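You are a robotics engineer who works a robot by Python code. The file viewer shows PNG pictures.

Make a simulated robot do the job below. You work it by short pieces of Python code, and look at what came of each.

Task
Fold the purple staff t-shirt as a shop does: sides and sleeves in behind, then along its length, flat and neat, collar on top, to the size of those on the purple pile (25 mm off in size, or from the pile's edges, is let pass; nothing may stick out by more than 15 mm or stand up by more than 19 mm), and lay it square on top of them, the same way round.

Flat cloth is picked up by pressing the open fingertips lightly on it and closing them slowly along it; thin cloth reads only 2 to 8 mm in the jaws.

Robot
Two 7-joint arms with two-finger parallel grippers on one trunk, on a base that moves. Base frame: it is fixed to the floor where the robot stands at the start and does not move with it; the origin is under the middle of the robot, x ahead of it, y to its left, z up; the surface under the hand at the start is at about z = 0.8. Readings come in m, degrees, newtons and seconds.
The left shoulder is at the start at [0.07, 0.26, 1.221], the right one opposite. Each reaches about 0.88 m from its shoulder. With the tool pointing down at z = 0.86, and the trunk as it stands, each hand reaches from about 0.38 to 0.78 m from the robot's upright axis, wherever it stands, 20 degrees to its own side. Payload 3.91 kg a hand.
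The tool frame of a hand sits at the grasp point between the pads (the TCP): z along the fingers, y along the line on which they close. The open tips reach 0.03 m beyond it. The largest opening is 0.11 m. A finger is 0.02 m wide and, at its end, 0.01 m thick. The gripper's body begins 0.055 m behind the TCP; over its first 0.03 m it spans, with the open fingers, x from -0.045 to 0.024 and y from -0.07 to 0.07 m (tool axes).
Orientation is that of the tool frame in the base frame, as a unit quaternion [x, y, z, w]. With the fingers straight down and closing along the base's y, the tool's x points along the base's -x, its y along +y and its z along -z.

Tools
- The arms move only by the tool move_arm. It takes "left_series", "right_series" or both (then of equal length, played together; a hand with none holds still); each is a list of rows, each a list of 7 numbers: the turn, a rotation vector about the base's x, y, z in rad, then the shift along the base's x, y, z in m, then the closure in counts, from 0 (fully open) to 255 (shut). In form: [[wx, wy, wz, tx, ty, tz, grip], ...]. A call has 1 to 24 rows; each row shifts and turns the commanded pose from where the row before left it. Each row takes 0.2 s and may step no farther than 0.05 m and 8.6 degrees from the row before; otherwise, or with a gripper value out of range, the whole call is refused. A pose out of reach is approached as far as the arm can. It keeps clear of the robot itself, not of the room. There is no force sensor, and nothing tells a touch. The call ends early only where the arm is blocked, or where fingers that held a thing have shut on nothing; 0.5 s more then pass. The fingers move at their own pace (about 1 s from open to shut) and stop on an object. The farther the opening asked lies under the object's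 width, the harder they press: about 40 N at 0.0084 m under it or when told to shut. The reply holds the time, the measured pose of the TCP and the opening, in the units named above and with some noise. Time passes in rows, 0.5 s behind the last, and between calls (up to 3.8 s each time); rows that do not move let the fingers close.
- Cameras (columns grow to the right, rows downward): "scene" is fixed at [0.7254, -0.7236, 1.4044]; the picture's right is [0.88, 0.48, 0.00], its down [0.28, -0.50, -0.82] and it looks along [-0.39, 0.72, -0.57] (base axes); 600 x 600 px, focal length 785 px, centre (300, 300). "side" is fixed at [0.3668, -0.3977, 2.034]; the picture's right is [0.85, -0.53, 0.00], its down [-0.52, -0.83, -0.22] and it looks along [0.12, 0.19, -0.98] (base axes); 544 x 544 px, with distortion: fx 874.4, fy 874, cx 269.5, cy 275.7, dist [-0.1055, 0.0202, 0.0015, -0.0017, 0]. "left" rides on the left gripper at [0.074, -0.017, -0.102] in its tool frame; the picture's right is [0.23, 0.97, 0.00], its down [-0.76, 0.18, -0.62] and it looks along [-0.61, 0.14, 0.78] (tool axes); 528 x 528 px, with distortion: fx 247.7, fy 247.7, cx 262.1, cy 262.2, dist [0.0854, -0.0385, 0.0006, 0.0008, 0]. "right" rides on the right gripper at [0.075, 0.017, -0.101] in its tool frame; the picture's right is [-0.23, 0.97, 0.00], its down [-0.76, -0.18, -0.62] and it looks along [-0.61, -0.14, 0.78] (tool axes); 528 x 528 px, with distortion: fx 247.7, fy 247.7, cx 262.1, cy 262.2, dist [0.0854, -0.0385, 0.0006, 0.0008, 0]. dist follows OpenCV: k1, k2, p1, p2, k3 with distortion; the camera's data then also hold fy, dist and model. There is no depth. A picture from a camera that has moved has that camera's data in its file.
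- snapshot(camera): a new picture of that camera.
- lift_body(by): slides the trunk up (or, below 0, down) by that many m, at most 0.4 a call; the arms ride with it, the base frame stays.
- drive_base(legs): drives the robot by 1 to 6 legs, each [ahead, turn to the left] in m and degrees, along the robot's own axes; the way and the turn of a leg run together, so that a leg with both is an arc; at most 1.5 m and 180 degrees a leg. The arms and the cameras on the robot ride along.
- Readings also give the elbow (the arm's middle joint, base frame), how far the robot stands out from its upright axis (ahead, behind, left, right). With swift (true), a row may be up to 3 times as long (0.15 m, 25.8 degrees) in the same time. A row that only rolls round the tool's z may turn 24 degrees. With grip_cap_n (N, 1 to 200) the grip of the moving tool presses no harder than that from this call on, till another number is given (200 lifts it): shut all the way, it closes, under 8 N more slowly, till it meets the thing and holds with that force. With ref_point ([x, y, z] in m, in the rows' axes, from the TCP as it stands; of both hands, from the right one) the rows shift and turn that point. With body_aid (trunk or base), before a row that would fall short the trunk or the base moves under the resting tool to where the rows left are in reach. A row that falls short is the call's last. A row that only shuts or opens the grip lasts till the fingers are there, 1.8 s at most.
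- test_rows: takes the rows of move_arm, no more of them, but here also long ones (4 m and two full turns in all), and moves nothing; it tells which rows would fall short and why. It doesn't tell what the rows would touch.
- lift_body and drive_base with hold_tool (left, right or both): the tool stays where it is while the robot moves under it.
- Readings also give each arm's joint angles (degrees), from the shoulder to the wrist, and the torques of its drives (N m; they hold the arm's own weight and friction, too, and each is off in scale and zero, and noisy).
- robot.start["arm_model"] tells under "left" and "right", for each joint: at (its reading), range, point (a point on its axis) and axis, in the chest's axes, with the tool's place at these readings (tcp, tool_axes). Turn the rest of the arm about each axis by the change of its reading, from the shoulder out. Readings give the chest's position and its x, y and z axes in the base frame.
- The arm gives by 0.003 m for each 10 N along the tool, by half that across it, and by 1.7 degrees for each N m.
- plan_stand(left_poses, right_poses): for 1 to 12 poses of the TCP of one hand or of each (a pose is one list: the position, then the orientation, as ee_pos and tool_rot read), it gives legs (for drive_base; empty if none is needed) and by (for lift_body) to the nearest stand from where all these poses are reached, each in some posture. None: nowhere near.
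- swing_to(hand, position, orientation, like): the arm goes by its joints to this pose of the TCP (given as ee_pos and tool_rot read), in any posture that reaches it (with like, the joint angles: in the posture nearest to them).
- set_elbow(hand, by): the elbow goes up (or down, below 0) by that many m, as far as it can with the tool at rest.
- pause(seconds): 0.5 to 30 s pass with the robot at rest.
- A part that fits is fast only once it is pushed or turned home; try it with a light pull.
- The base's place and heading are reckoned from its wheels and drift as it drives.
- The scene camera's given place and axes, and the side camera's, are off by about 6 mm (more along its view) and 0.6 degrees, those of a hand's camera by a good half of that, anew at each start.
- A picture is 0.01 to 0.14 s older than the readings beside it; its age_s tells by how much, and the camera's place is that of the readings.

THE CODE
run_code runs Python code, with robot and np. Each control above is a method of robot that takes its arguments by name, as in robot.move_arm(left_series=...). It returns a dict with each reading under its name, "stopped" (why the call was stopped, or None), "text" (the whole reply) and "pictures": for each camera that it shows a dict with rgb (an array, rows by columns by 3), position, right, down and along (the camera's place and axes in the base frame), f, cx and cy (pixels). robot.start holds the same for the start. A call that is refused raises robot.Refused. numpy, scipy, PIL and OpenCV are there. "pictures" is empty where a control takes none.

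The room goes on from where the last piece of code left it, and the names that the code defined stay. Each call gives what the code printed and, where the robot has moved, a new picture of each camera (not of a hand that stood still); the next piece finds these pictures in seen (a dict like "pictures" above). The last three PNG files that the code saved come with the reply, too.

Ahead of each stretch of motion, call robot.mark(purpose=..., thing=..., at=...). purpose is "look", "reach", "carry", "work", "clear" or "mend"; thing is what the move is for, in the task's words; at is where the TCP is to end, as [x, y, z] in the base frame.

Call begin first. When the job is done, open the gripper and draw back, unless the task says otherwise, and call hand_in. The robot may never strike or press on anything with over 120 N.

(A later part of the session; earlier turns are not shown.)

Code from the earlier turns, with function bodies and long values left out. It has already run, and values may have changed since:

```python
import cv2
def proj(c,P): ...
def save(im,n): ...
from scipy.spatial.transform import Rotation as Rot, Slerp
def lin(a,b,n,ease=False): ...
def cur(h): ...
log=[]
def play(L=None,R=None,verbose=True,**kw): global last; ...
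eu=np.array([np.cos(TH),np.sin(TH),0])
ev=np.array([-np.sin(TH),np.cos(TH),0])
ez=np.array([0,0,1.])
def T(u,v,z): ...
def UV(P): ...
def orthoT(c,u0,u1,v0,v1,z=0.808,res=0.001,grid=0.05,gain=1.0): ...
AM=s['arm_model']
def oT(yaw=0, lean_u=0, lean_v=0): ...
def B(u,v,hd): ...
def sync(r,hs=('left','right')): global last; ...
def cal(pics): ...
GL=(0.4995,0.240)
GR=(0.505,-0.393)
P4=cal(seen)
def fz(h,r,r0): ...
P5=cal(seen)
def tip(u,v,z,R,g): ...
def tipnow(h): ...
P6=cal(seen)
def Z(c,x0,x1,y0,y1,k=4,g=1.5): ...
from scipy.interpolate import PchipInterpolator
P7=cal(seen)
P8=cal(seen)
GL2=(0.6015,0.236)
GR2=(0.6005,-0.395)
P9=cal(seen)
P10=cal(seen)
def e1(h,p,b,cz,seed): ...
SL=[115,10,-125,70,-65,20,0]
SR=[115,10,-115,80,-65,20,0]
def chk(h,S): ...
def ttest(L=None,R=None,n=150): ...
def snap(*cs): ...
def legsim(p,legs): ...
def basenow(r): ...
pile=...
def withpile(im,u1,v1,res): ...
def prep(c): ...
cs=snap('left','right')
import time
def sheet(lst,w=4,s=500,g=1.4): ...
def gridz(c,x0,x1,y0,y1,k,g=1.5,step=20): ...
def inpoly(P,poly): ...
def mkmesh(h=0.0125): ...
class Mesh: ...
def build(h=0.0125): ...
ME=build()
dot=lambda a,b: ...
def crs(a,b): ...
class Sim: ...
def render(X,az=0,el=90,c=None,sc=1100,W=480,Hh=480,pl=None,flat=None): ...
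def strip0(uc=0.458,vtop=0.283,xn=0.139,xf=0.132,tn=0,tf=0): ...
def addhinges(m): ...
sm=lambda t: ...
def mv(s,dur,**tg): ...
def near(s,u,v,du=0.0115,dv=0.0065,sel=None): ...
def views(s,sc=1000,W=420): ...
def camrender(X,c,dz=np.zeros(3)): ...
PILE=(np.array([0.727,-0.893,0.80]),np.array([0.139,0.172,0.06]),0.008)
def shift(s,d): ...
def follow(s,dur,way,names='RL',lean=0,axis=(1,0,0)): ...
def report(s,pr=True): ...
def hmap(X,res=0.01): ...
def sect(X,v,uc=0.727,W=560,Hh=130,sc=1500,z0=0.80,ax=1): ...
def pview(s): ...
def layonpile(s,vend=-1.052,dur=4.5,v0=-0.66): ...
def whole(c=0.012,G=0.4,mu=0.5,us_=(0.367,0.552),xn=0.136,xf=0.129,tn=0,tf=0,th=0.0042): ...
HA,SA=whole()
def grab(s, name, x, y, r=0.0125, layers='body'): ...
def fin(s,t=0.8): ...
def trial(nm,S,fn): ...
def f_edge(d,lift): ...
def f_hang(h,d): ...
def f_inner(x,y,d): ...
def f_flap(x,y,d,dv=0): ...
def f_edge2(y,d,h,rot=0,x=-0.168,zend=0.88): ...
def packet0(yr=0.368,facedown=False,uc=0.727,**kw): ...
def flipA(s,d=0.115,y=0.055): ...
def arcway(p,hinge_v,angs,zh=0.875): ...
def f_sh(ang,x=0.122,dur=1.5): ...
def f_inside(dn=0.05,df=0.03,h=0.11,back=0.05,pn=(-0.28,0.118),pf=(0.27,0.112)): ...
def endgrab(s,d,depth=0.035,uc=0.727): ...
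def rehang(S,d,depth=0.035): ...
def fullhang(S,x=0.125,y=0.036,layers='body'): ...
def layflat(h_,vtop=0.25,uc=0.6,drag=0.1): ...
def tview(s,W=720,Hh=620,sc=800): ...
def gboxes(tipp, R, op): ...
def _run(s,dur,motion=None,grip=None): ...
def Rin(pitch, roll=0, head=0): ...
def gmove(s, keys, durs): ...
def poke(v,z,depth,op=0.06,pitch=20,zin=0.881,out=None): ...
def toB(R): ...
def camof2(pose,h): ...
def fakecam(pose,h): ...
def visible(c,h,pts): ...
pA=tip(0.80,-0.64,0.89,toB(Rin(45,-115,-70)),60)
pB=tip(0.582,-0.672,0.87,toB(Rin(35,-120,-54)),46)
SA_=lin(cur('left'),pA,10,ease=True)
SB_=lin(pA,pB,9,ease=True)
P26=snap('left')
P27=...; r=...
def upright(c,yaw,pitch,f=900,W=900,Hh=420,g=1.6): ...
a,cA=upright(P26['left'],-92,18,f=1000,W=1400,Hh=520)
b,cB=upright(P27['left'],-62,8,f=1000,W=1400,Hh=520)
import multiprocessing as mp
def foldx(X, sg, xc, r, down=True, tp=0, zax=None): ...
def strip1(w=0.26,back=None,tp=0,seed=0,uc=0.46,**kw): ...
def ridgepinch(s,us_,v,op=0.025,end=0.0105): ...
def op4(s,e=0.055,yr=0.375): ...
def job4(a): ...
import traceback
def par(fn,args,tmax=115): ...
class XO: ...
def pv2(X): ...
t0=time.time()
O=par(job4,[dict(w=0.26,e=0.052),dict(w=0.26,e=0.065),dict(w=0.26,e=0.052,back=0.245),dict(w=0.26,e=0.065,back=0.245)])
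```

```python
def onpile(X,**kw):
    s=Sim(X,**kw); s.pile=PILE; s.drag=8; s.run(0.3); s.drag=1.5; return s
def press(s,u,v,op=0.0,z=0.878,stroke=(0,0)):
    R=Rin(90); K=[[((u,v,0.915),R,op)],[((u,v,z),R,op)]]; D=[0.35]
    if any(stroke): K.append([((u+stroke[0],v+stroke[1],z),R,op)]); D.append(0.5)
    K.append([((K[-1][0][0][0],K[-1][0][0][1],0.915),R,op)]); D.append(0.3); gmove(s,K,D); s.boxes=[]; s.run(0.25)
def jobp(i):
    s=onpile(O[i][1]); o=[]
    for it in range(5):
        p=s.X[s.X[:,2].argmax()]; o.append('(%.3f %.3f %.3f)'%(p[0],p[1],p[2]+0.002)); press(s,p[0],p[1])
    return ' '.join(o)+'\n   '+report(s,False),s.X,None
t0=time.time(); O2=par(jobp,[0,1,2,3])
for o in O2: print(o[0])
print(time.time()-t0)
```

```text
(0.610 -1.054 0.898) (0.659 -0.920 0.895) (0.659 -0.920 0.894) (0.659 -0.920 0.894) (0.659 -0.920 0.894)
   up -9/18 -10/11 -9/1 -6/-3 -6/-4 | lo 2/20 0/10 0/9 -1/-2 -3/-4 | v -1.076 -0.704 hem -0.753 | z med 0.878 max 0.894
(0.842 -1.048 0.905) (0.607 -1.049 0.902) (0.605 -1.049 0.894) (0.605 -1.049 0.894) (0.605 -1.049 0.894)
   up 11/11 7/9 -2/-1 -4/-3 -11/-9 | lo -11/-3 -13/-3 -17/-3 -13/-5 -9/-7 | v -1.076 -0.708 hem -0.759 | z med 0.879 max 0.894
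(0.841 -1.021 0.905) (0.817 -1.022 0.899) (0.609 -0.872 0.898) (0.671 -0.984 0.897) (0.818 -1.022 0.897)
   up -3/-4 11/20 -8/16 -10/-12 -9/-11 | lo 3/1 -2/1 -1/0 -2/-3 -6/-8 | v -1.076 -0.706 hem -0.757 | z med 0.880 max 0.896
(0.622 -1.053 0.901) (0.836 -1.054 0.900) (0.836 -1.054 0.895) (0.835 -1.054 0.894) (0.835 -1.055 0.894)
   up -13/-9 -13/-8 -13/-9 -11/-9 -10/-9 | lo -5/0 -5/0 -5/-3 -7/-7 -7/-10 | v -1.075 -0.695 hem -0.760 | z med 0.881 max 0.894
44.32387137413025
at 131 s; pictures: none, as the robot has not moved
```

```python
class BG:
    def __init__(b,fn,args):
        ctx=mp.get_context('fork'); b.q=ctx.Queue(); b.o={}; b.n=len(args)
        def wk(ix):
            for i in ix:
                try: b.q.put((i,fn(args[i])))
                except Exception: b.q.put((i,(traceback.format_exc(),None,None)))
        b.ps=[ctx.Process(target=wk,args=(list(range(k,len(args),2)),),daemon=True) for k in range(2)]
        for p in b.ps: p.start()
    def wait(b,t=100):
        t0=time.time()
        while len(b.o)<b.n and time.time()-t0<t:
            try: i,v=b.q.get(timeout=1); b.o[i]=v
            except Exception: pass
        if len(b.o)==b.n:
            for p in b.ps: p.join()
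        print(len(b.o),'of',b.n); return [b.o[i] for i in sorted(b.o)]
def metric(X):
    y=ME.M[:,1]; f=lambda k:(round(1000*(0.587-X[k,0].min()+0.002)),round(1000*(X[k,0].max()+0.002-0.867)))
    up_,lo_,fe=f(y<0.30),f(y>0.45),f(abs(y-0.375)<0.04); Hm=hmap(X); c=Hm[np.isfinite(Hm)]
    inner=X[X[:,1]>-1.02,2].max(); q=np.percentile(X[:,0],[2,98])
    return 'up %3d/%3d lo %3d/%3d fe %3d/%3d | W %+3d out %2d | stand %2d inner %2d'%(*up_,*lo_,*fe,max(up_[0],lo_[0],fe[0])+max(up_[1],lo_[1],fe[1]),1000*max(q[0]-X[:,0].min(),X[:,0].max()-q[1]),1000*(c.max()-np.median(c)),1000*(inner-np.median(c)))
CL_=[dict(c=0.012,mu=0.5),dict(c=0.0105,mu=0.7),dict(c=0.012,mu=0.35,G=0.15),dict(c=0.0135,mu=0.6,G=0.3)]
def job4(a):
    kw=dict(a); e=kw.pop('e'); kw.update(CL_[kw['seed']%4]); s=strip1(**kw); w,hx=op4(s,e); return '%s w0 %.3f  '%(list(a.values()),w)+metric(s.X),s.X,hx
print(metric(SA.X))
J=BG(job4,[dict(w=0.265,e=e,seed=sd) for e in (0.05,0.06,0.07) for sd in (4,5,6,7)])
O=J.wait(100)
```

```text
up  34/ 10 lo  16/ 10 fe   6/  8 | W +44 out 15 | stand 17 inner 17
6 of 12
at 131 s; pictures: none, as the robot has not moved
```

```python
O=J.wait(100)
for o in O: print(o[0])
```

```text
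12 of 12
[0.265, 0.05, 4] w0 0.264  up   8/ 12 lo  14/ 17 fe  -3/ -5 | W +31 out 16 | stand 16 inner 15
[0.265, 0.05, 5] w0 0.259  up   4/  5 lo   0/ 14 fe -10/-11 | W +18 out 15 | stand 20 inner 17
[0.265, 0.05, 6] w0 0.277  up  28/ 29 lo  10/ 12 fe  -1/ -2 | W +57 out 18 | stand 15 inner 15
[0.265, 0.05, 7] w0 0.269  up  31/ 19 lo  13/ 11 fe  -1/ -3 | W +50 out 20 | stand 13 inner 13
[0.265, 0.06, 4] w0 0.264  up  16/  4 lo  -8/ 10 fe  -6/ -6 | W +26 out 17 | stand 18 inner 15
[0.265, 0.06, 5] w0 0.259  up  -4/ 15 lo -11/-13 fe -15/-10 | W +11 out 20 | stand 16 inner 16
[0.265, 0.06, 6] w0 0.277  up   1/ 10 lo  -1/  1 fe  -2/ -2 | W +11 out 12 | stand 14 inner 14
[0.265, 0.06, 7] w0 0.269  up  20/  9 lo  -1/  1 fe  -1/ -3 | W +29 out 18 | stand 13 inner 13
[0.265, 0.07, 4] w0 0.264  up   9/-10 lo  -8/-11 fe  -8/ -6 | W  +3 out 17 | stand 17 inner 17
[0.265, 0.07, 5] w0 0.259  up   1/ -1 lo -14/-23 fe -15/-12 | W  +0 out 16 | stand 20 inner 16
[0.265, 0.07, 6] w0 0.277  up  12/ 12 lo  -2/  6 fe  -1/ -2 | W +24 out 14 | stand 17 inner 17
[0.265, 0.07, 7] w0 0.269  up  13/ 12 lo  -1/ -1 fe  -3/ -3 | W +25 out 14 | stand 14 inner 14
at 131 s; pictures: none, as the robot has not moved
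```

```python
def ridgepinch(s,us_,v,op=0.025,end=0.0105,du=0.0115):
    for n,u in zip('RL',us_):
        s.pin(n+'a',near(s,u,v+op,du),[u,v+op,0.805]); s.pin(n+'b',near(s,u,v-op,du),[u,v-op,0.805])
    d=op-end; mv(s,0.4,Ra=[0,-d,0],La=[0,-d,0],Rb=[0,d,0],Lb=[0,d,0])
    for n,u in zip('RL',us_):
        idx=np.r_[s.pins.pop(n+'a')[0],s.pins.pop(n+'b')[0]]; s.pin(n,idx,[u,v,0.803])
    return s
def op4(s,e=0.055,yr=0.375,du=0.0115):
    vr=s.X[ME.M[:,1]<0.001,1].mean()-yr; k=abs(s.X[:,1]-vr)<0.02; a,b=s.X[k,0].min()-0.002,s.X[k,0].max()+0.002
    ridgepinch(s,(a+e,b-e),vr,du=du); mv(s,1.8,R=[0,0.02,0.43],L=[0,0.02,0.43]); s.drag=4; s.run(0.7); s.drag=1.5; hx=s.X.copy(); layonpile(s,dur=3.5); return b-a,hx
def job4(a):
    kw=dict(a); e=kw.pop('e'); du=kw.pop('du',0.0115); kw.update(CL_[kw['seed']%4]); s=strip1(**kw); w,hx=op4(s,e,du=du); return '%s w0 %.3f  '%(list(a.values()),w)+metric(s.X),s.X,hx
J=BG(job4,[dict(w=0.265,e=0.068,du=0.03,seed=sd) for sd in (4,5,6,7)]+[dict(w=0.265,e=0.062,back=0.262,seed=sd) for sd in (4,5,6,7)]+[dict(w=0.265,e=0.08,seed=sd) for sd in (4,5,6,7)])
O=J.wait(105)
```

```text
6 of 12
at 131 s; pictures: none, as the robot has not moved
```

```python
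O=J.wait(105)
for o in O: print(o[0])
```

```text
12 of 12
[0.265, 0.068, 0.03, 4] w0 0.264  up   2/  5 lo   2/ -2 fe  -9/ -6 | W  +7 out 11 | stand 19 inner 18
[0.265, 0.068, 0.03, 5] w0 0.259  up   3/ -3 lo -12/ -1 fe -10/-13 | W  +2 out 15 | stand 17 inner 16
[0.265, 0.068, 0.03, 6] w0 0.277  up  14/  7 lo  -1/  0 fe  -1/ -2 | W +21 out 14 | stand 16 inner 16
[0.265, 0.068, 0.03, 7] w0 0.269  up   9/  3 lo   4/ -4 fe  -5/ -4 | W +12 out 13 | stand 16 inner 16
[0.265, 0.062, 0.262, 4] w0 0.273  up  17/  4 lo  13/ -1 fe  -3/ -2 | W +21 out 17 | stand 11 inner 10
[0.265, 0.062, 0.262, 5] w0 0.266  up  16/ -8 lo   0/  0 fe  -4/ -7 | W +16 out 16 | stand 14 inner 14
[0.265, 0.062, 0.262, 6] w0 0.260  up   2/ 12 lo   8/ -6 fe  -8/ -7 | W +20 out 18 | stand 15 inner 12
[0.265, 0.062, 0.262, 7] w0 0.261  up  12/ 12 lo  -1/  1 fe  -7/ -7 | W +24 out 15 | stand 15 inner 12
[0.265, 0.08, 4] w0 0.264  up  -7/ -6 lo -25/-18 fe  -5/ -7 | W -11 out 11 | stand 16 inner 16
[0.265, 0.08, 5] w0 0.259  up  -3/ -3 lo -37/-23 fe -16/-10 | W  -6 out 14 | stand 17 inner 17
[0.265, 0.08, 6] w0 0.277  up   6/  2 lo -12/ -8 fe  -3/ -2 | W  +8 out 12 | stand 13 inner 13
[0.265, 0.08, 7] w0 0.269  up   6/ -6 lo  -4/-17 fe  -5/ -4 | W  +2 out 12 | stand 16 inner 16
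at 131 s; pictures: none, as the robot has not moved
```

```python
def jobS(sd):
    s=strip1(w=0.292,seed=sd,**CL_[sd%4]); op4(s,0.045); return metric(s.X),s.X,None
OS=par(jobS,[4,5,7,8])
for o in OS: print(o[0])
def jobU(a):
    i,x,zd=a; sd=[4,5,7,8][i]; s=onpile(OS[i][1],**CL_[sd%4]); p=grab(s,'L',x,0.038)
    W=np.array([[p[0],-0.70,0.90],[p[0]+0.0,-0.45,zd],[p[0]-0.0,0.02,zd]])-p
    follow(s,3.2,W,'L'); s.run(0.4); return '',s.X,None
OU=par(jobU,[(0,-0.125,0.86),(1,-0.125,0.86),(2,0.125,0.86),(3,0.0,0.86)])
save(np.hstack([np.vstack([render(o[1],0,90,(0.72,-0.42,0.8),520,480,330,pile),render(o[1],0,-90,(0.72,-0.42,0.8),520,480,330,pile)]) for o in OU]),'a.png')
```

```text
up  27/ 31 lo  12/ 10 fe   7/ 10 | W +58 out 18 | stand 20 inner 20
up  27/ 18 lo  12/ 11 fe   8/  8 | W +45 out 13 | stand 15 inner 15
up  22/ 32 lo  19/ 16 fe  12/ 10 | W +54 out 16 | stand 11 inner 11
up  31/ 24 lo  13/  9 fe   7/  3 | W +55 out 15 | stand 22 inner 17
at 131 s; pictures: a.png
```

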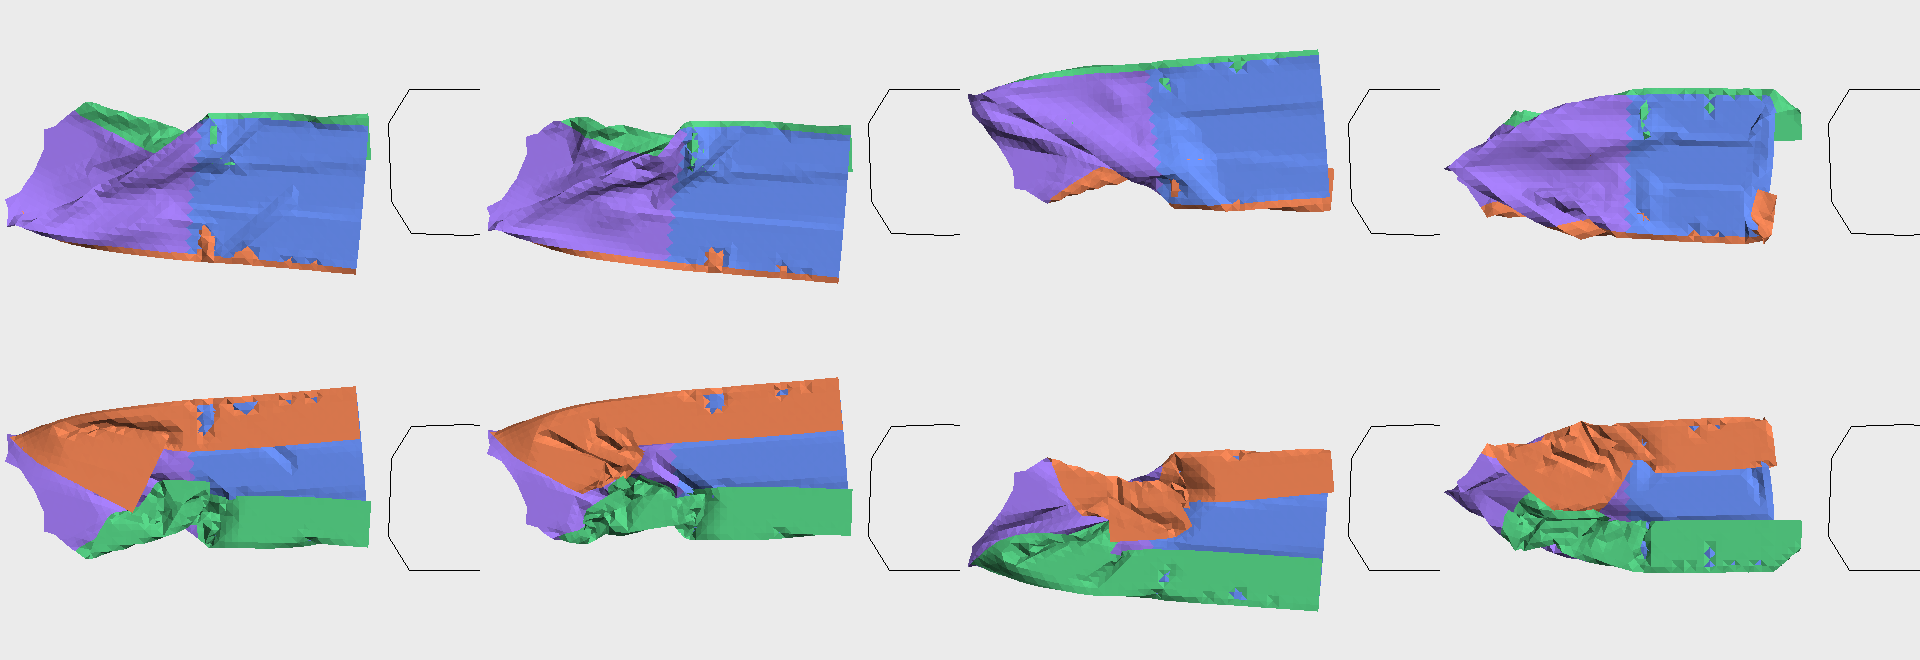

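```python
def goto2(s,dur,way,span=None,lean=0):
    # way: (u,z) points of the held line; both hands end parallel to v, span apart
    pL,pR=s.pins['L'][2][0].copy(),s.pins['R'][2][0].copy(); RL,RR=s.pins['L'][2][1],s.pins['R'][2][1]; m=(pL+pR)/2
    w=np.vstack([[m[0],m[2]],way]); l=np.r_[0,np.cumsum(np.linalg.norm(np.diff(w,axis=0),axis=1))]; f=PchipInterpolator(l/l[-1],w)
    h0=(pL-pR)/2; h1=np.array([0,span/2,0]) if span else h0
    def mo(t):
        t=sm(t); u,z=f(t); c=np.array([u,m[1],z]); k=min(1,2*t); h=h0*(1-k)+h1*k; Rr=Rot.from_euler('y',lean*t,degrees=True)
        return dict(L=(c+h,Rr*RL),R=(c-h,Rr*RR))
    return s.run(dur,mo)
def jobR(sd):
    fr=[]; s=strip1(w=0.31,seed=sd,uc=0.7,**CL_[sd%4]); p=grab(s,'L',-0.125,0.04); follow(s,1.6,[[0,0.1,0.04],[0,0.45,0.04]],'L')
    grab(s,'R',-0.135,0.68,layers='every'); goto2(s,2.0,[[0.65,1.05],[0.8,1.30],[0.88,1.40]],span=0.63); s.drag=4; s.run(0.6); s.drag=1.5; fr.append(s.X.copy())
    goto2(s,2.6,[[0.85,1.33],[0.72,1.18],[0.5,0.95],[0.33,0.83],[0.30,0.81]],lean=60); fin(s,0.4); fr.append(s.X.copy())
    grab(s,'L',0.125,0.05,layers='every'); grab(s,'R',0.125,0.68,layers='every'); goto2(s,2.0,[[0.52,1.0],[0.36,1.25],[0.25,1.37]],span=0.628); s.drag=4; s.run(0.5); s.drag=1.5; fr.append(s.X.copy())
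    goto2(s,2.6,[[0.28,1.30],[0.40,1.16],[0.60,0.95],[0.77,0.83],[0.80,0.812]],lean=-60); fin(s,0.4); fr.append(s.X.copy())
    grab(s,'L',-0.125,0.05,layers='every'); grab(s,'R',-0.125,0.68,layers='every'); u=s.pins['L'][2][0][0]
    goto2(s,1.6,[[u+0.04,0.94],[u+0.14,1.04],[u+0.22,1.075]],span=0.628); s.run(0.3); goto2(s,2.0,[[u+0.16,1.02],[u+0.05,0.90],[u-0.04,0.83],[u-0.08,0.812]],lean=60); fin(s,0.4); fr.append(s.X.copy())
    return '',fr,None
J=BG(jobR,[4,5]); OR=J.wait(110)
def rv(fr): return np.hstack([render(fr[0],0,0,None,420,360,360),render(fr[1],0,90,None,420,360,360),render(fr[2],0,0,None,420,360,360),render(fr[3],0,-90,None,420,360,360),render(fr[4],0,-90,None,420,360,360)])
if len(OR)==2: save(np.vstack([rv(o[1]) for o in OR]),'a.png')
```

```text
2 of 2
at 131 s; pictures: a.png
```

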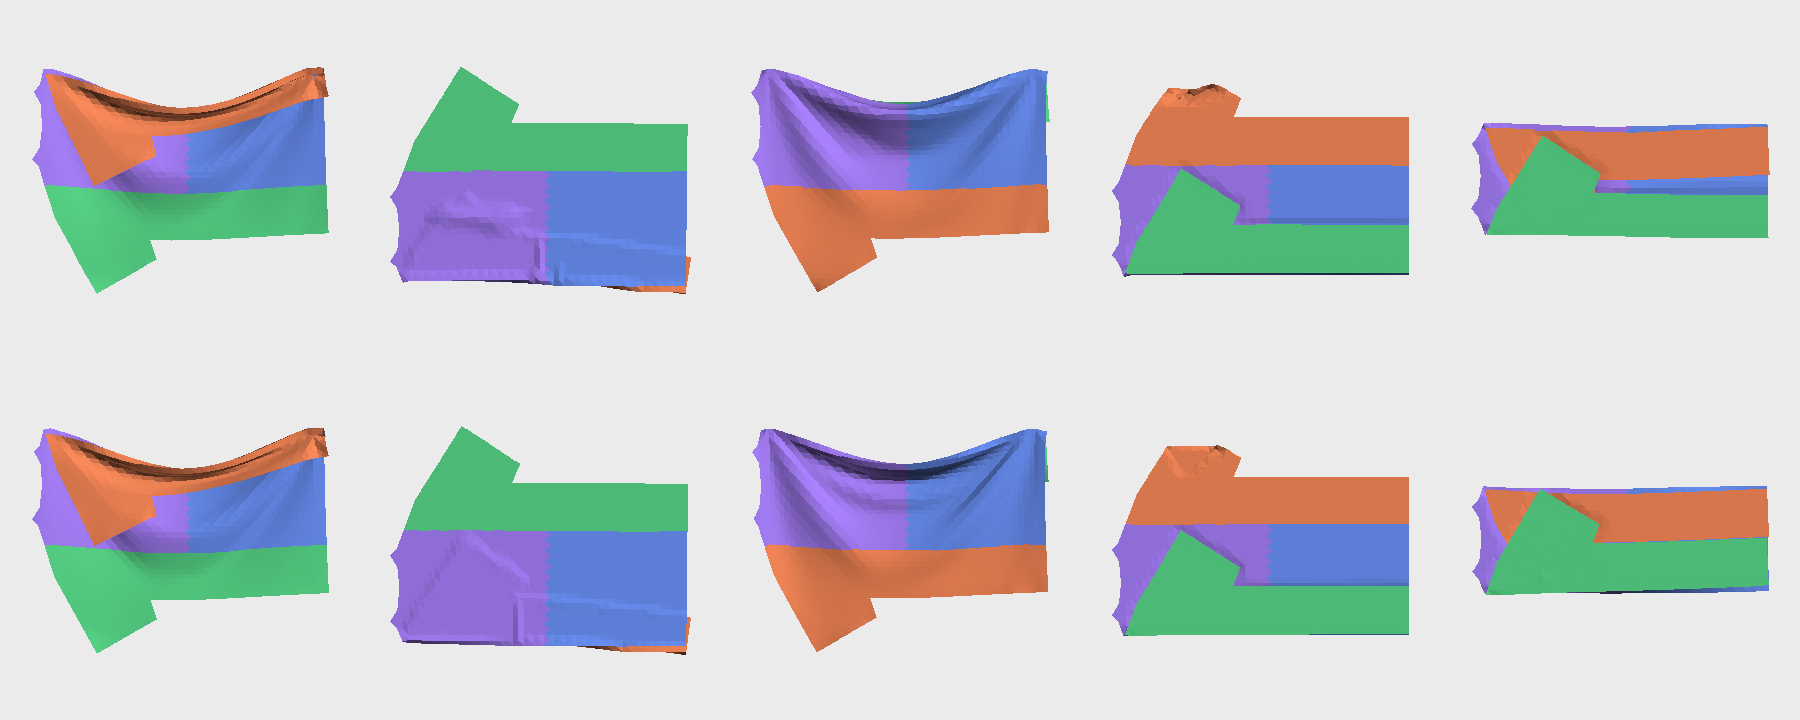

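```python
print(GL,GR,GL2,GR2)
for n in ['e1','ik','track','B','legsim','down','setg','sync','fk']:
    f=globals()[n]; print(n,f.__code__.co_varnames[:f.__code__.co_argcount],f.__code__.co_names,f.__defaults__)
print(SL,SR)
x=e1('left',tip(0.64,-0.73,0.863,oT(291),116),B(0.04,-0.45,-35),1.248,SL); print(x)
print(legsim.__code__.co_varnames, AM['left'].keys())
for k_ in AM['left']:
    if k_ not in ('tcp','tool_axes'): print(k_, AM['left'][k_] if not isinstance(AM['left'][k_],list) else [ (j['range'] if isinstance(j,dict) else j) for j in AM['left'][k_]])
print(log[-1]['stands out'],log[-1]['left_elbow'],log[-1]['right_elbow'])
for P_,n in ((P8,'P8'),(P9,'P9'),(P10,'P10'),(P4,'P4'),(P5,'P5'),(P6,'P6'),(P7,'P7')): print(n,[(h,np.round(UV(P_[h]['position']),3).tolist()) for h in ('left','right') if h in P_])
```

```text
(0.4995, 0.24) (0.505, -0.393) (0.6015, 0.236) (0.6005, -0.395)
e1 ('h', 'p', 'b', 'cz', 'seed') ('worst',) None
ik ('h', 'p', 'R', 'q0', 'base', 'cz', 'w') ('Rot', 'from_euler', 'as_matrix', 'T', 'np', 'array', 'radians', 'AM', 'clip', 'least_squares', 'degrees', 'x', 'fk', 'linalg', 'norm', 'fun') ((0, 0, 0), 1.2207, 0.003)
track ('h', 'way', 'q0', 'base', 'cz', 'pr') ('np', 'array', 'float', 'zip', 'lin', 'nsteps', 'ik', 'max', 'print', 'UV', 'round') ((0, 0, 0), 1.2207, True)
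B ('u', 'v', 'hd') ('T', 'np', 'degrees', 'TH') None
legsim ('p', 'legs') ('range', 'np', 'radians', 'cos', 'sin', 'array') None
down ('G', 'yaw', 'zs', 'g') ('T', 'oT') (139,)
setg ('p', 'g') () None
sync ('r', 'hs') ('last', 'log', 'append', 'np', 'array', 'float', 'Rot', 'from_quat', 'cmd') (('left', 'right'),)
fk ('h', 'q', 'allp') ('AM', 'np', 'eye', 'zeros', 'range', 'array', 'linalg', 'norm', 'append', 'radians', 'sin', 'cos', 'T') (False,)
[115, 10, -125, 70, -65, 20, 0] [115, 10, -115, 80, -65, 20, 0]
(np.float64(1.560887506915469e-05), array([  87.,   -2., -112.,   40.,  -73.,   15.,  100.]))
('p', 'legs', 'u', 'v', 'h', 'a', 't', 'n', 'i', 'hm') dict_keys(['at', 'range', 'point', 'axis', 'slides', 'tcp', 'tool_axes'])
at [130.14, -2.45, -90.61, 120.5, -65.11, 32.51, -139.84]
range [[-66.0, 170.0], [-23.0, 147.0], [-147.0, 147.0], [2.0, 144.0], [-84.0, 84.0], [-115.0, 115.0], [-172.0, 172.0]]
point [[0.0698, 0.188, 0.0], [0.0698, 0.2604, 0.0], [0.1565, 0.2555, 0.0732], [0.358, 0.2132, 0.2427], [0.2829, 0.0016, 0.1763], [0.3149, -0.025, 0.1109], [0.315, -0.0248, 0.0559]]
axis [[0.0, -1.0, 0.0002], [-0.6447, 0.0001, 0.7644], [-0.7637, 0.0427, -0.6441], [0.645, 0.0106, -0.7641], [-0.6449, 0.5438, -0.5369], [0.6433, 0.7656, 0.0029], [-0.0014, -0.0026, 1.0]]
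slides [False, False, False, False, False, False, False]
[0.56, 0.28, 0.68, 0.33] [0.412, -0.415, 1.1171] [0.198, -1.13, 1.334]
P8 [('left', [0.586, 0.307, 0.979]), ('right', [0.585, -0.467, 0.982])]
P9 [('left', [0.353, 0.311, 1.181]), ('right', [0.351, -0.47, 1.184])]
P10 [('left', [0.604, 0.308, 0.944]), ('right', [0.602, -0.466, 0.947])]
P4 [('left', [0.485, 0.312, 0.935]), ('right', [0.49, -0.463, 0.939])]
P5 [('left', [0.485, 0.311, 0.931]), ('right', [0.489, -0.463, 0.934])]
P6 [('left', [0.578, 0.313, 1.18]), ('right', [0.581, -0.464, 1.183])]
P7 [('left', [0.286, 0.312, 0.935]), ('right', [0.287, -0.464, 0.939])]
at 131 s; pictures: none, as the robot has not moved
```

```python
def trk(h,S,b,cz,q0):
    q=np.array(q0,float); wst=0; Q_=[]
    for p in S:
        e,q=e1(h,p,B(*b),cz,q); wst=max(wst,e); Q_.append(q)
    Q_=np.array(Q_); rg=np.array(AM[h]['range']); mg=np.minimum(Q_-rg[:,0],rg[:,1]-Q_).min(0)
    return round(float(wst),4),mg.round().astype(int).tolist(),Q_[-1].round().astype(int).tolist()
b0=basenow(log[-1])
for legs in ([[-0.12,-42],[-0.24,-8],[-0.03,30]],[[-0.10,-40],[-0.27,0],[0,25]],[[-0.14,-50],[-0.25,25]]):
    print(legs,np.round(legsim(b0,legs),3))
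for b in ((0.04,-0.47,-35),(0.04,-0.47,-25),(0.02,-0.5,-20)):
    S_=[tip(0.64,-0.73,0.90,oT(291),139),tip(0.64,-0.73,0.863,oT(291),139)]+[tip(0.64-0.06*t,-0.73+0.76*t,0.88,oT(291),139) for t in np.linspace(0,1,9)]
    print(b,trk('left',S_,b,1.248,SL))
    for hd in (b[2],0):
        print('   hem',hd,trk('right',[tip(u,-0.66,0.803,oT(90),139) for u in (0.45,0.55,0.62)],(b[0],b[1],hd),1.248,[115,10,-115,80,-65,20,-90]),trk('left',[S_[-1]],(b[0],b[1],hd),1.248,[87,30,-112,60,-60,15,100]))
```

```text
[[-0.12, -42], [-0.24, -8], [-0.03, 30]] [-2.7000e-02 -4.8300e-01 -3.7401e+01]
[[-0.1, -40], [-0.27, 0], [0, 25]] [ -0.033  -0.507 -32.401]
[[-0.14, -50], [-0.25, 25]] [ -0.052  -0.499 -42.401]
(0.04, -0.47, -35) (0.0, [69, 26, 25, 23, 8, 97, 51], [74, 111, -99, 96, -65, 3, 41])
   hem -35 (0.078, [90, 3, 38, 32, 6, 80, 118], [66, -20, -69, 34, -74, -35, 6]) (0.0, [101, 36, 49, 48, 22, 111, 130], [69, 111, -98, 96, -62, 4, 42])
   hem 0 (0.0, [84, 40, 30, 29, 19, 98, 85], [86, 17, -117, 74, -62, 4, 59]) (0.0, [72, 75, 24, 66, 19, 105, 124], [98, 52, -123, 78, -65, 10, 48])
(0.04, -0.47, -25) (0.0002, [68, 3, 3, 26, 9, 71, 56], [92, 97, -107, 93, -75, -1, 43])
   hem -25 (0.0286, [87, 3, 23, 35, 14, 96, 107], [82, -20, -124, 37, -61, 19, 40]) (0.0, [88, 51, 48, 50, 11, 115, 129], [82, 96, -99, 94, -73, 0, 43])
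   hem 0 (0.0, [84, 40, 30, 29, 19, 98, 85], [86, 17, -117, 74, -62, 4, 59]) (0.0, [72, 75, 24, 66, 19, 105, 124], [98, 52, -123, 78, -65, 10, 48])
(0.02, -0.5, -20) (0.0132, [68, 3, 3, 30, 11, 70, 62], [101, 86, -118, 82, -73, 3, 37])
   hem -20 (0.0252, [86, 3, 14, 36, 14, 89, 103], [84, -20, -133, 38, -55, 26, 49]) (0.0, [76, 61, 36, 62, 10, 112, 135], [94, 86, -111, 82, -74, 3, 37])
   hem 0 (0.0, [84, 34, 29, 34, 18, 101, 86], [85, 11, -118, 66, -62, 7, 58]) (0.0, [73, 72, 22, 65, 20, 99, 131], [97, 49, -125, 67, -64, 16, 41])
at 131 s; pictures: none, as the robot has not moved
```

```python
def rb(b,x,y): 
    h=np.radians(b[2]); return b[0]+x*np.cos(h)-y*np.sin(h), b[1]+x*np.sin(h)+y*np.cos(h)
legs=[[-0.08,-57],[-0.43,0],[0,17]]
b1=legsim(b0,legs); print(b1)
for k in range(3):
    for f_ in (0.33,0.66,1):
        b=legsim(b0,legs[:k]+[[legs[k][0]*f_,legs[k][1]*f_]]); print(np.round(b,2),'R',np.round(rb(b,0.42,-0.17),2),'L',np.round(rb(b,0.48,0.27),2),'col',np.round(rb(b,-0.07,0.09)[0],3))
S_=[tip(0.64,-0.73,0.95,oT(291),139),tip(0.64,-0.73,0.863,oT(291),139)]+[tip(0.64-0.04*t,-0.73+0.55*t,0.88,oT(291),139) for t in np.linspace(0,1,9)]
print(trk('left',S_[:2],b1,1.248,SL),trk('left',S_,b1,1.248,SL))
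print(trk('right',[tip(u,-0.56,0.803,oT(90),139) for u in (0.45,0.55,0.62)],(b1[0],b1[1],0),1.248,[115,10,-115,80,-65,20,-90]),trk('left',[tip(0.55,0.12,0.85,oT(291),139)],(b1[0],b1[1],0),1.248,[87,30,-112,60,-60,15,100]))
tL=tip(*rb(b0,0.48,0.27),1.06,oT(291+b0[2]-b1[2]),160); tR=tip(*rb(b0,0.42,-0.17),1.11,oT(90+b0[2]),139)
Lm=lin(cur('left'),tL,14,ease=True); Rm_=lin(cur('right'),tR,14,ease=True)
print(chk('left',Lm),chk('right',Rm_),ttest(Lm,Rm_,300))
print([np.round(UV(q_[0]+q_[1].apply([0,0,0.03])),3).tolist() for q_ in Lm[::3]])
```

```text
[ 2.16083615e-02 -3.24321971e-01 -5.74007542e+01]
[  0.17  -0.78 -36.21] R [ 0.41 -1.17] L [ 0.71 -0.85] col 0.164
[  0.15  -0.76 -55.02] R [ 0.25 -1.2 ] L [ 0.65 -1.  ] col 0.182
[  0.14  -0.74 -74.4 ] R [ 0.09 -1.19] L [ 0.53 -1.13] col 0.205
[  0.1  -0.6 -74.4] R [ 0.05 -1.05] L [ 0.49 -0.99] col 0.167
[ 6.00e-02 -4.70e-01 -7.44e+01] R [ 0.01 -0.92] L [ 0.45 -0.85] col 0.129
[ 2.00e-02 -3.20e-01 -7.44e+01] R [-0.03 -0.77] L [ 0.41 -0.71] col 0.089
[ 2.000e-02 -3.200e-01 -6.879e+01] R [ 0.02 -0.78] L [ 0.45 -0.67] col 0.08
[ 2.000e-02 -3.200e-01 -6.318e+01] R [ 0.06 -0.78] L [ 0.48 -0.63] col 0.07
[ 2.00e-02 -3.20e-01 -5.74e+01] R [ 0.1  -0.77] L [ 0.51 -0.58] col 0.06
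(0.0, [73, 37, 26, 37, 8, 91, 64], [89, 14, -121, 39, -68, 23, 108]) (0.0, [70, 37, 25, 16, 8, 91, 45], [79, 108, -102, 128, -70, -11, 96])
(0.0, [84, 43, 30, 31, 20, 100, 95], [86, 20, -117, 69, -62, 6, 52]) (0.0, [76, 73, 27, 58, 21, 111, 114], [94, 50, -120, 86, -63, 4, 58])
(np.float64(8.7), np.float64(0.023)) (np.float64(11.7), np.float64(0.029)) left hand would fall short: row 2, 3, 4, 5, 6, 7, 8, 9, 10, 11, 12, 13, 14 (row 2: joint 4 at its end (1 is at the shoulder); short by 0.015 m and 6.0 degrees; another posture of the arm reaches the last pose; with body_aid the robot looks for a place from which the rows are in reach)
[[0.589, -0.672, 0.878], [0.622, -0.673, 0.914], [0.661, -0.673, 0.962], [0.697, -0.676, 1.012], [0.724, -0.679, 1.051]]
at 131 s; pictures: scene, side
```

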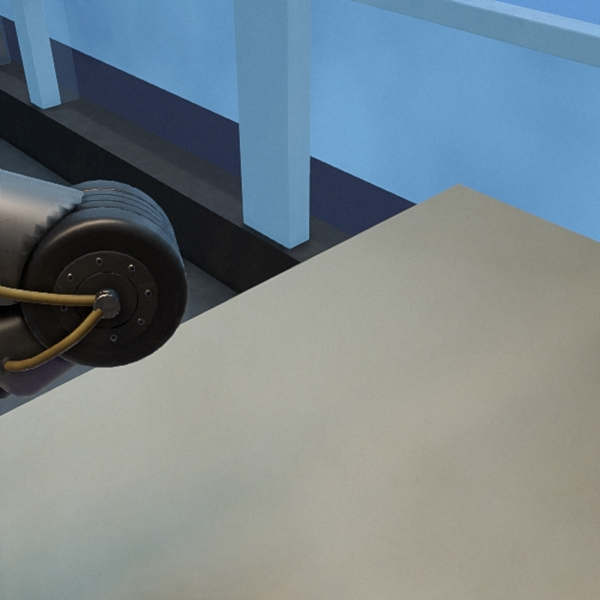

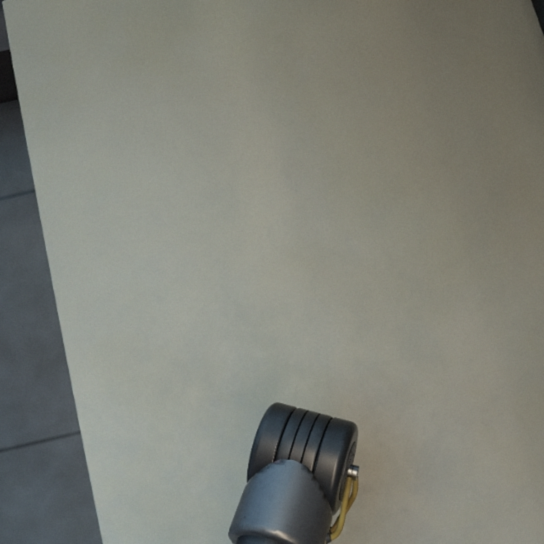

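```python
def path(a,way,b,n,ro=(0,1),go=(0,1),ease=0.5):
    # fingertip path through table points 'way' from pose a to pose b; turn and grip run over the given shares
    tp=lambda p:UV(p[0]+p[1].apply([0,0,0.03]))
    P_=np.array([tp(a)]+[np.array(w,float) for w in way]+[tp(b)]); l=np.r_[0,np.cumsum(np.linalg.norm(np.diff(P_,axis=0),axis=1)+1e-6)]; f=PchipInterpolator(l/l[-1],P_)
    sl=Slerp([0,1],Rot.concatenate([a[1],b[1]])); o=[]
    for i in range(1,n+1):
        t=i/n; te=t*(1-ease)+ease*sm(t); cl=lambda r:float(np.clip((t-r[0])/(r[1]-r[0]),0,1))
        k=cl(ro); k=0.7*k+0.3*sm(k)
        o.append(tip(*f(te),sl(k),a[2]+(b[2]-a[2])*cl(go)))
    return o
tL=tip(*rb(b0,0.54,0.25),1.06,oT(291+b0[2]-b1[2]),160)
for ro in ((0.15,1),(0.25,1)):
    Lm=path(cur('left'),[(0.68,-0.665,0.915)],tL,20,ro=ro); Rm_=path(cur('right'),[],tR,20)
    print(chk('left',Lm),chk('right',Rm_),trk('left',Lm,b0,1.248,log[-1]['left_joint angles']),trk('right',Rm_,b0,1.248,log[-1]['right_joint angles']))
print(ttest(Lm,Rm_,300))
```

```text
(np.float64(6.6), np.float64(0.019)) (np.float64(7.6), np.float64(0.021)) (0.0051, [48, 51, 3, 3, 16, 65, 25], [122, 28, -123, 100, -68, 24, 147]) (0.0, [37, 5, 32, 18, 14, 87, 73], [133, 25, -115, 126, -63, 28, 99])
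(np.float64(7.5), np.float64(0.02)) (np.float64(7.6), np.float64(0.021)) (0.0021, [48, 51, 24, 3, 16, 68, 25], [122, 28, -123, 100, -68, 24, 147]) (0.0, [37, 5, 32, 18, 14, 87, 73], [133, 25, -115, 126, -63, 28, 99])
ok
at 131 s; pictures: scene, side
```

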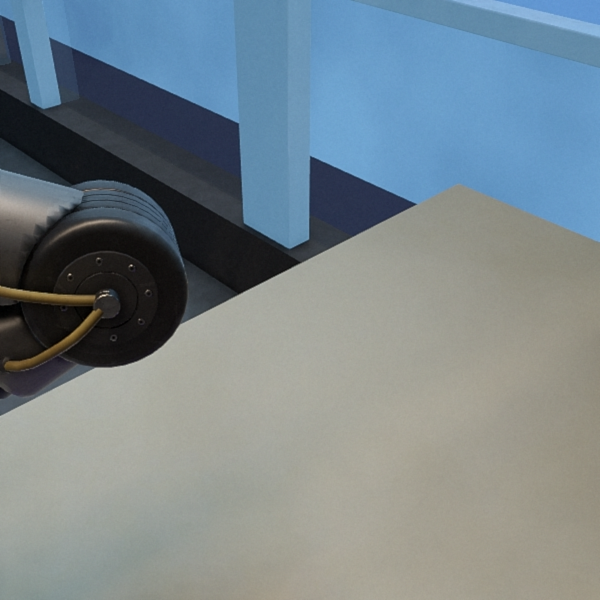

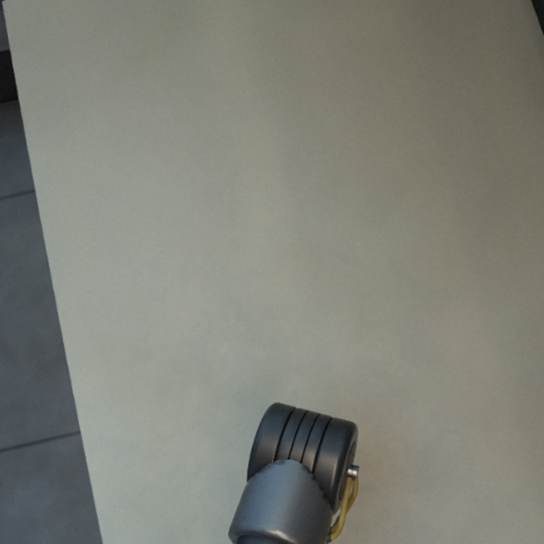

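```python
Lm=path(cur('left'),[(0.675,-0.645,0.92)],tL,20,ro=(0.25,1)); Rm_=path(cur('right'),[],tR,20)
tt=ttest(Lm,Rm_,300); print(tt)
if tt=='ok':
    robot.mark(purpose='mend',thing='the purple t-shirt, which spread too wide at its sides: go to take its shoulder',at=[float(x) for x in T(0.64,-0.73,0.893)])
    r=play(L=Lm,R=Rm_)
    if not r['stopped']:
        P28=snap('left','right')
        r=robot.drive_base(legs=legs); sync(r); print(r['text'][:300]); print(basenow(r),tipnow('left'),tipnow('right'))
```

```text
ok
t 135.8
left [0.5148, -0.927, 1.0896] err [ 0.0002 -0.0007 -0.0004] ang 0.3 w 0.0401 q [118.7, 29.3, -117.6, 99.3, -73.7, 22.4, 145.5] tq [21.53, -1.6, 7.06, -3.66, -0.01, -0.09, 0.03]
right [0.1719, -1.1967, 1.1399] err [ 0.0003  0.0001 -0.0001] ang 0.1 w 0.0508 q [127.9, 25.9, -108.3, 125.3, -69.5, 27.1, 98.7] tq [11.61, -1.83, 5.28, -4.75, 0.03, -0.07, 0.05]
time_s: 142.4
left_ee_pos: [0.2997, -0.7453, 1.0899]
left_tool_rot: [0.682, 0.731, -0.001, -0.001]
left_width: 0.0401
left_joint angles: [118.6, 29.6, -117.3, 99.5, -73.7, 22.3, 145.4]
left_joint torques: [21.25, -1.63, 6.71, -3.94, -0.11, 0.01, 0.07]
left_elbow: [0.422, -0.542, 1.4]
right_ee_pos: [
[ 1.00280353e-02 -3.05134345e-01 -5.59111847e+01] [ 0.51955181 -0.61262684  1.05990012] [ 0.10533162 -0.74768503  1.10970006]
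at 142 s; pictures: scene, right, left, side
```

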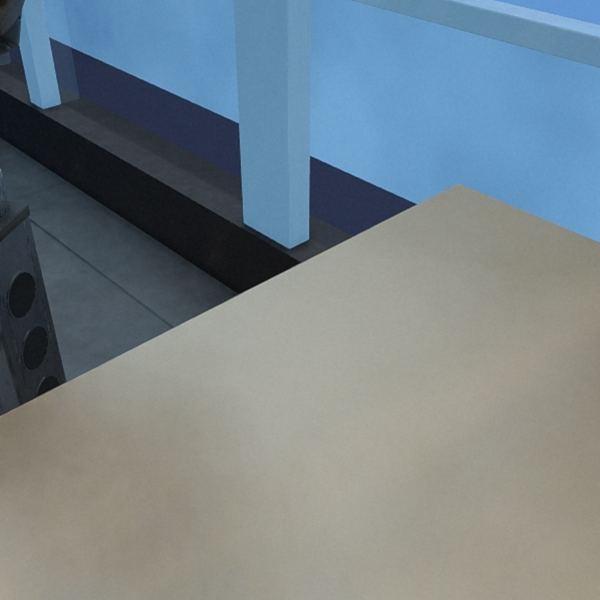

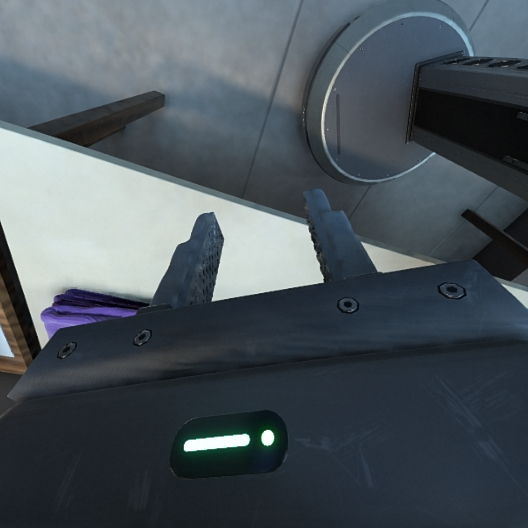

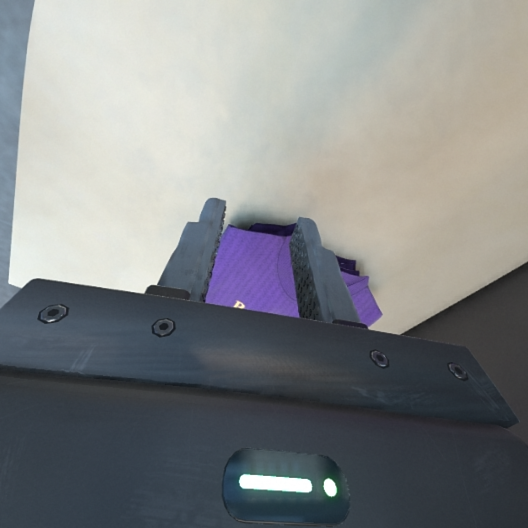

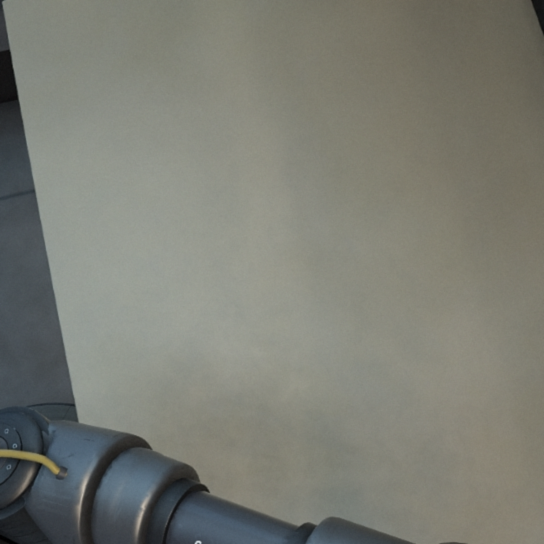

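```python
P29=cal(seen)
pre=tip(0.636,-0.731,0.90,oT(291),160)
Lm=path(cur('left'),[(0.60,-0.70,0.97)],pre,8)
tt=ttest(Lm,None,300); print(tt,chk('left',Lm))
if tt=='ok':
    robot.mark(purpose='mend',thing='the purple t-shirt: take its near shoulder to open it again',at=[float(x) for x in pre[0]])
    r=play(L=Lm); P30=snap('left')
    ims=[withpile(orthoT(c_,0.53,0.73,-0.82,-0.66,z=0.865,res=0.0004,gain=1.3,grid=0.02),0.73,-0.66,0.0004) for c_ in (cs['right'],P29['left'],P30['left'])]
    save(np.hstack(ims),'a.png')
```

```text
ok (np.float64(0.2), np.float64(0.036))
t 144.4
left [0.3716, -0.8947, 0.9301] err [-0.0011 -0.0003  0.0001] ang 0.2 w 0.0401 q [92.1, 5.2, -140.5, 30.2, -60.7, 43.2, 112.7] tq [27.23, 0.79, 1.8, -6.33, -0.06, 0.04, 0.09]
right [-0.1369, -0.7434, 1.1395] err [-0.0009 -0.0007 -0.0002] ang 0.0 w 0.0508 q [127.7, 25.9, -108.1, 125.4, -69.6, 27.0, 98.8] tq [12.03, -1.05, 4.42, -4.5, 0.01, -0.09, 0.05]
at 144 s; pictures: scene, left, side, a.png
```

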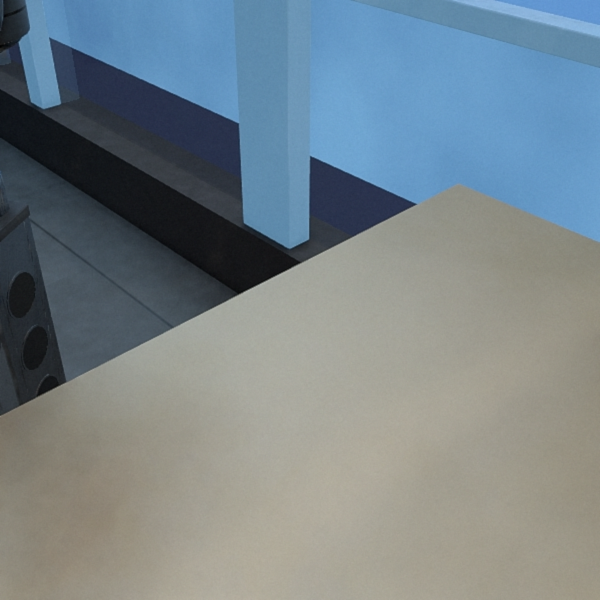

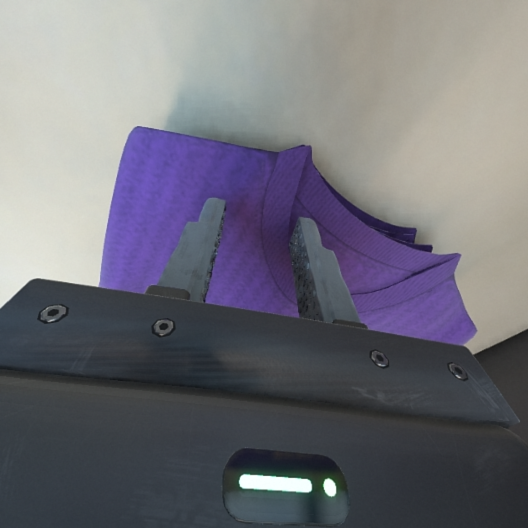

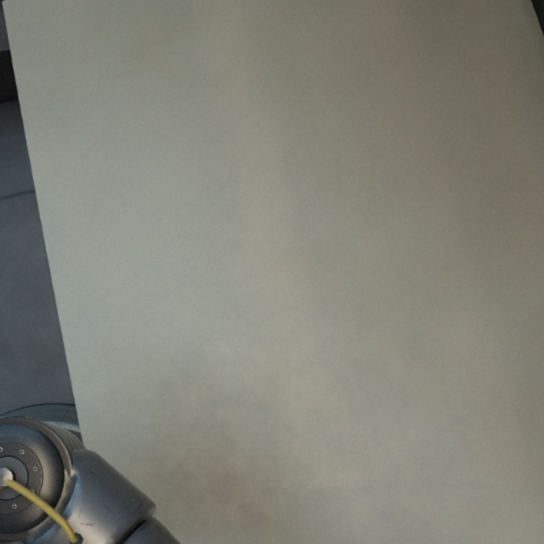

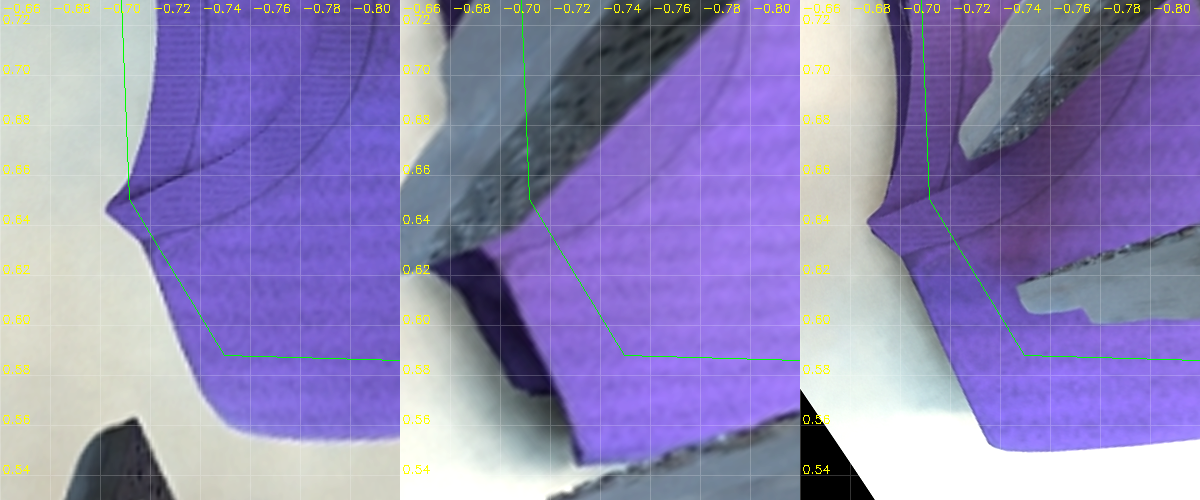

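```python
G0=(0.630,-0.713)
r0=log[-1]
r=play(L=[tip(0.632,-0.719,0.885,oT(291),160),tip(*G0,0.872,oT(291),160),tip(*G0,0.865,oT(291),160),tip(*G0,0.861,oT(291),160)])
print(fz('left',r,r0),UV(np.array(r['left_ee_pos'])))
```

```text
t 145.7
left [0.372, -0.8756, 0.8927] err [-0.0007 -0.0002  0.0017] ang 0.3 w 0.0401 q [89.8, 10.2, -131.4, 37.7, -61.2, 31.5, 112.9] tq [24.12, 0.48, 2.57, -4.54, -0.1, 0.07, -0.03]
right [-0.1369, -0.7422, 1.1399] err [-0.0009  0.0005  0.0002] ang 0.0 w 0.0508 q [127.7, 25.9, -108.1, 125.4, -69.6, 27.0, 98.8] tq [11.54, -1.44, 4.71, -5.06, -0.01, -0.07, 0.08]
(array([0.7, 1.3, 4.8]), 5.3) [ 0.62936417 -0.71341439  0.8927    ]
at 146 s; pictures: scene, left, side
```

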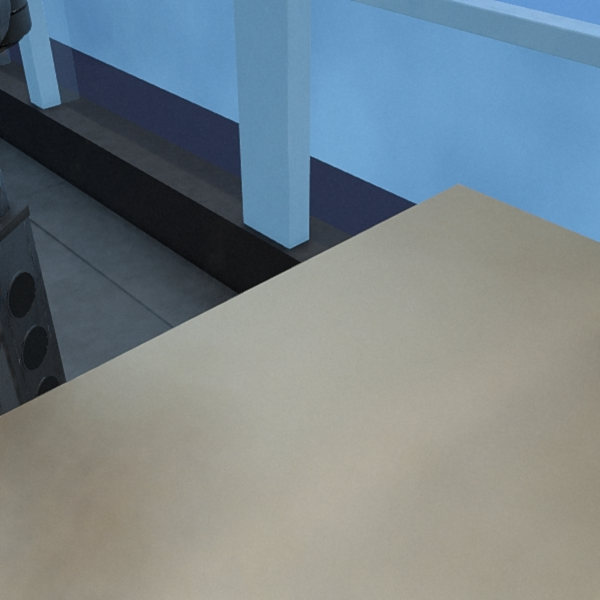

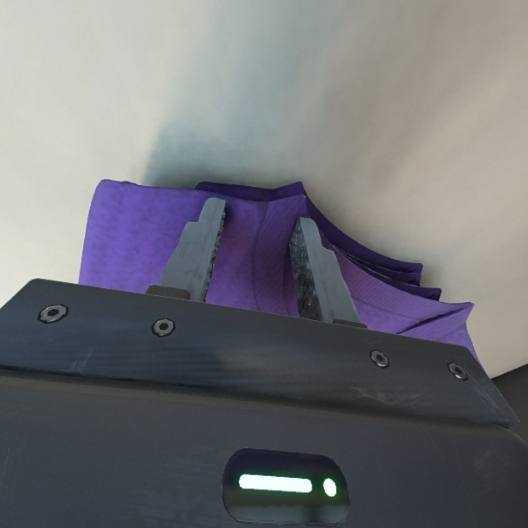

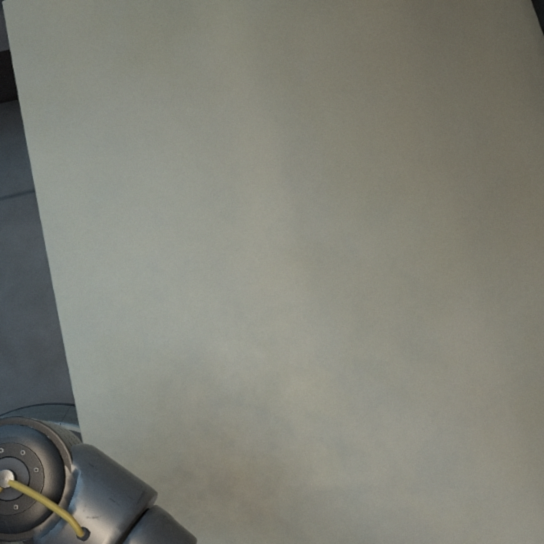

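```python
Lm=[tip(*G0,0.8606,oT(291),g) for g in np.linspace(171,255,9)]+[tip(*G0,0.8606,oT(291),255)]
Lm+=[tip(G0[0],G0[1]+dv,z,oT(291),255) for dv,z in ((0.002,0.87),(0.012,0.885),(0.035,0.898),(0.06,0.902))]
r=play(L=Lm); P31=snap('left')
save(Z(P31['left'],0,528,60,360,2,1.5),'a.png')
```

```text
t 150.8
left [0.3908, -0.819, 0.9326] err [-0.0009 -0.0005  0.0006] ang 0.3 w 0.0026 q [95.9, 25.9, -118.3, 64.2, -68.7, 15.6, 116.8] tq [24.22, -0.77, 5.56, -3.09, -0.31, 0.18, 0.02]
right [-0.1367, -0.7429, 1.1397] err [-0.0007 -0.0002  0.    ] ang 0.1 w 0.0508 q [127.8, 25.9, -108.1, 125.3, -69.6, 27.1, 98.7] tq [12.07, -1.82, 4.68, -4.12, -0.08, -0.16, 0.14]
at 151 s; pictures: scene, left, side, a.png
```

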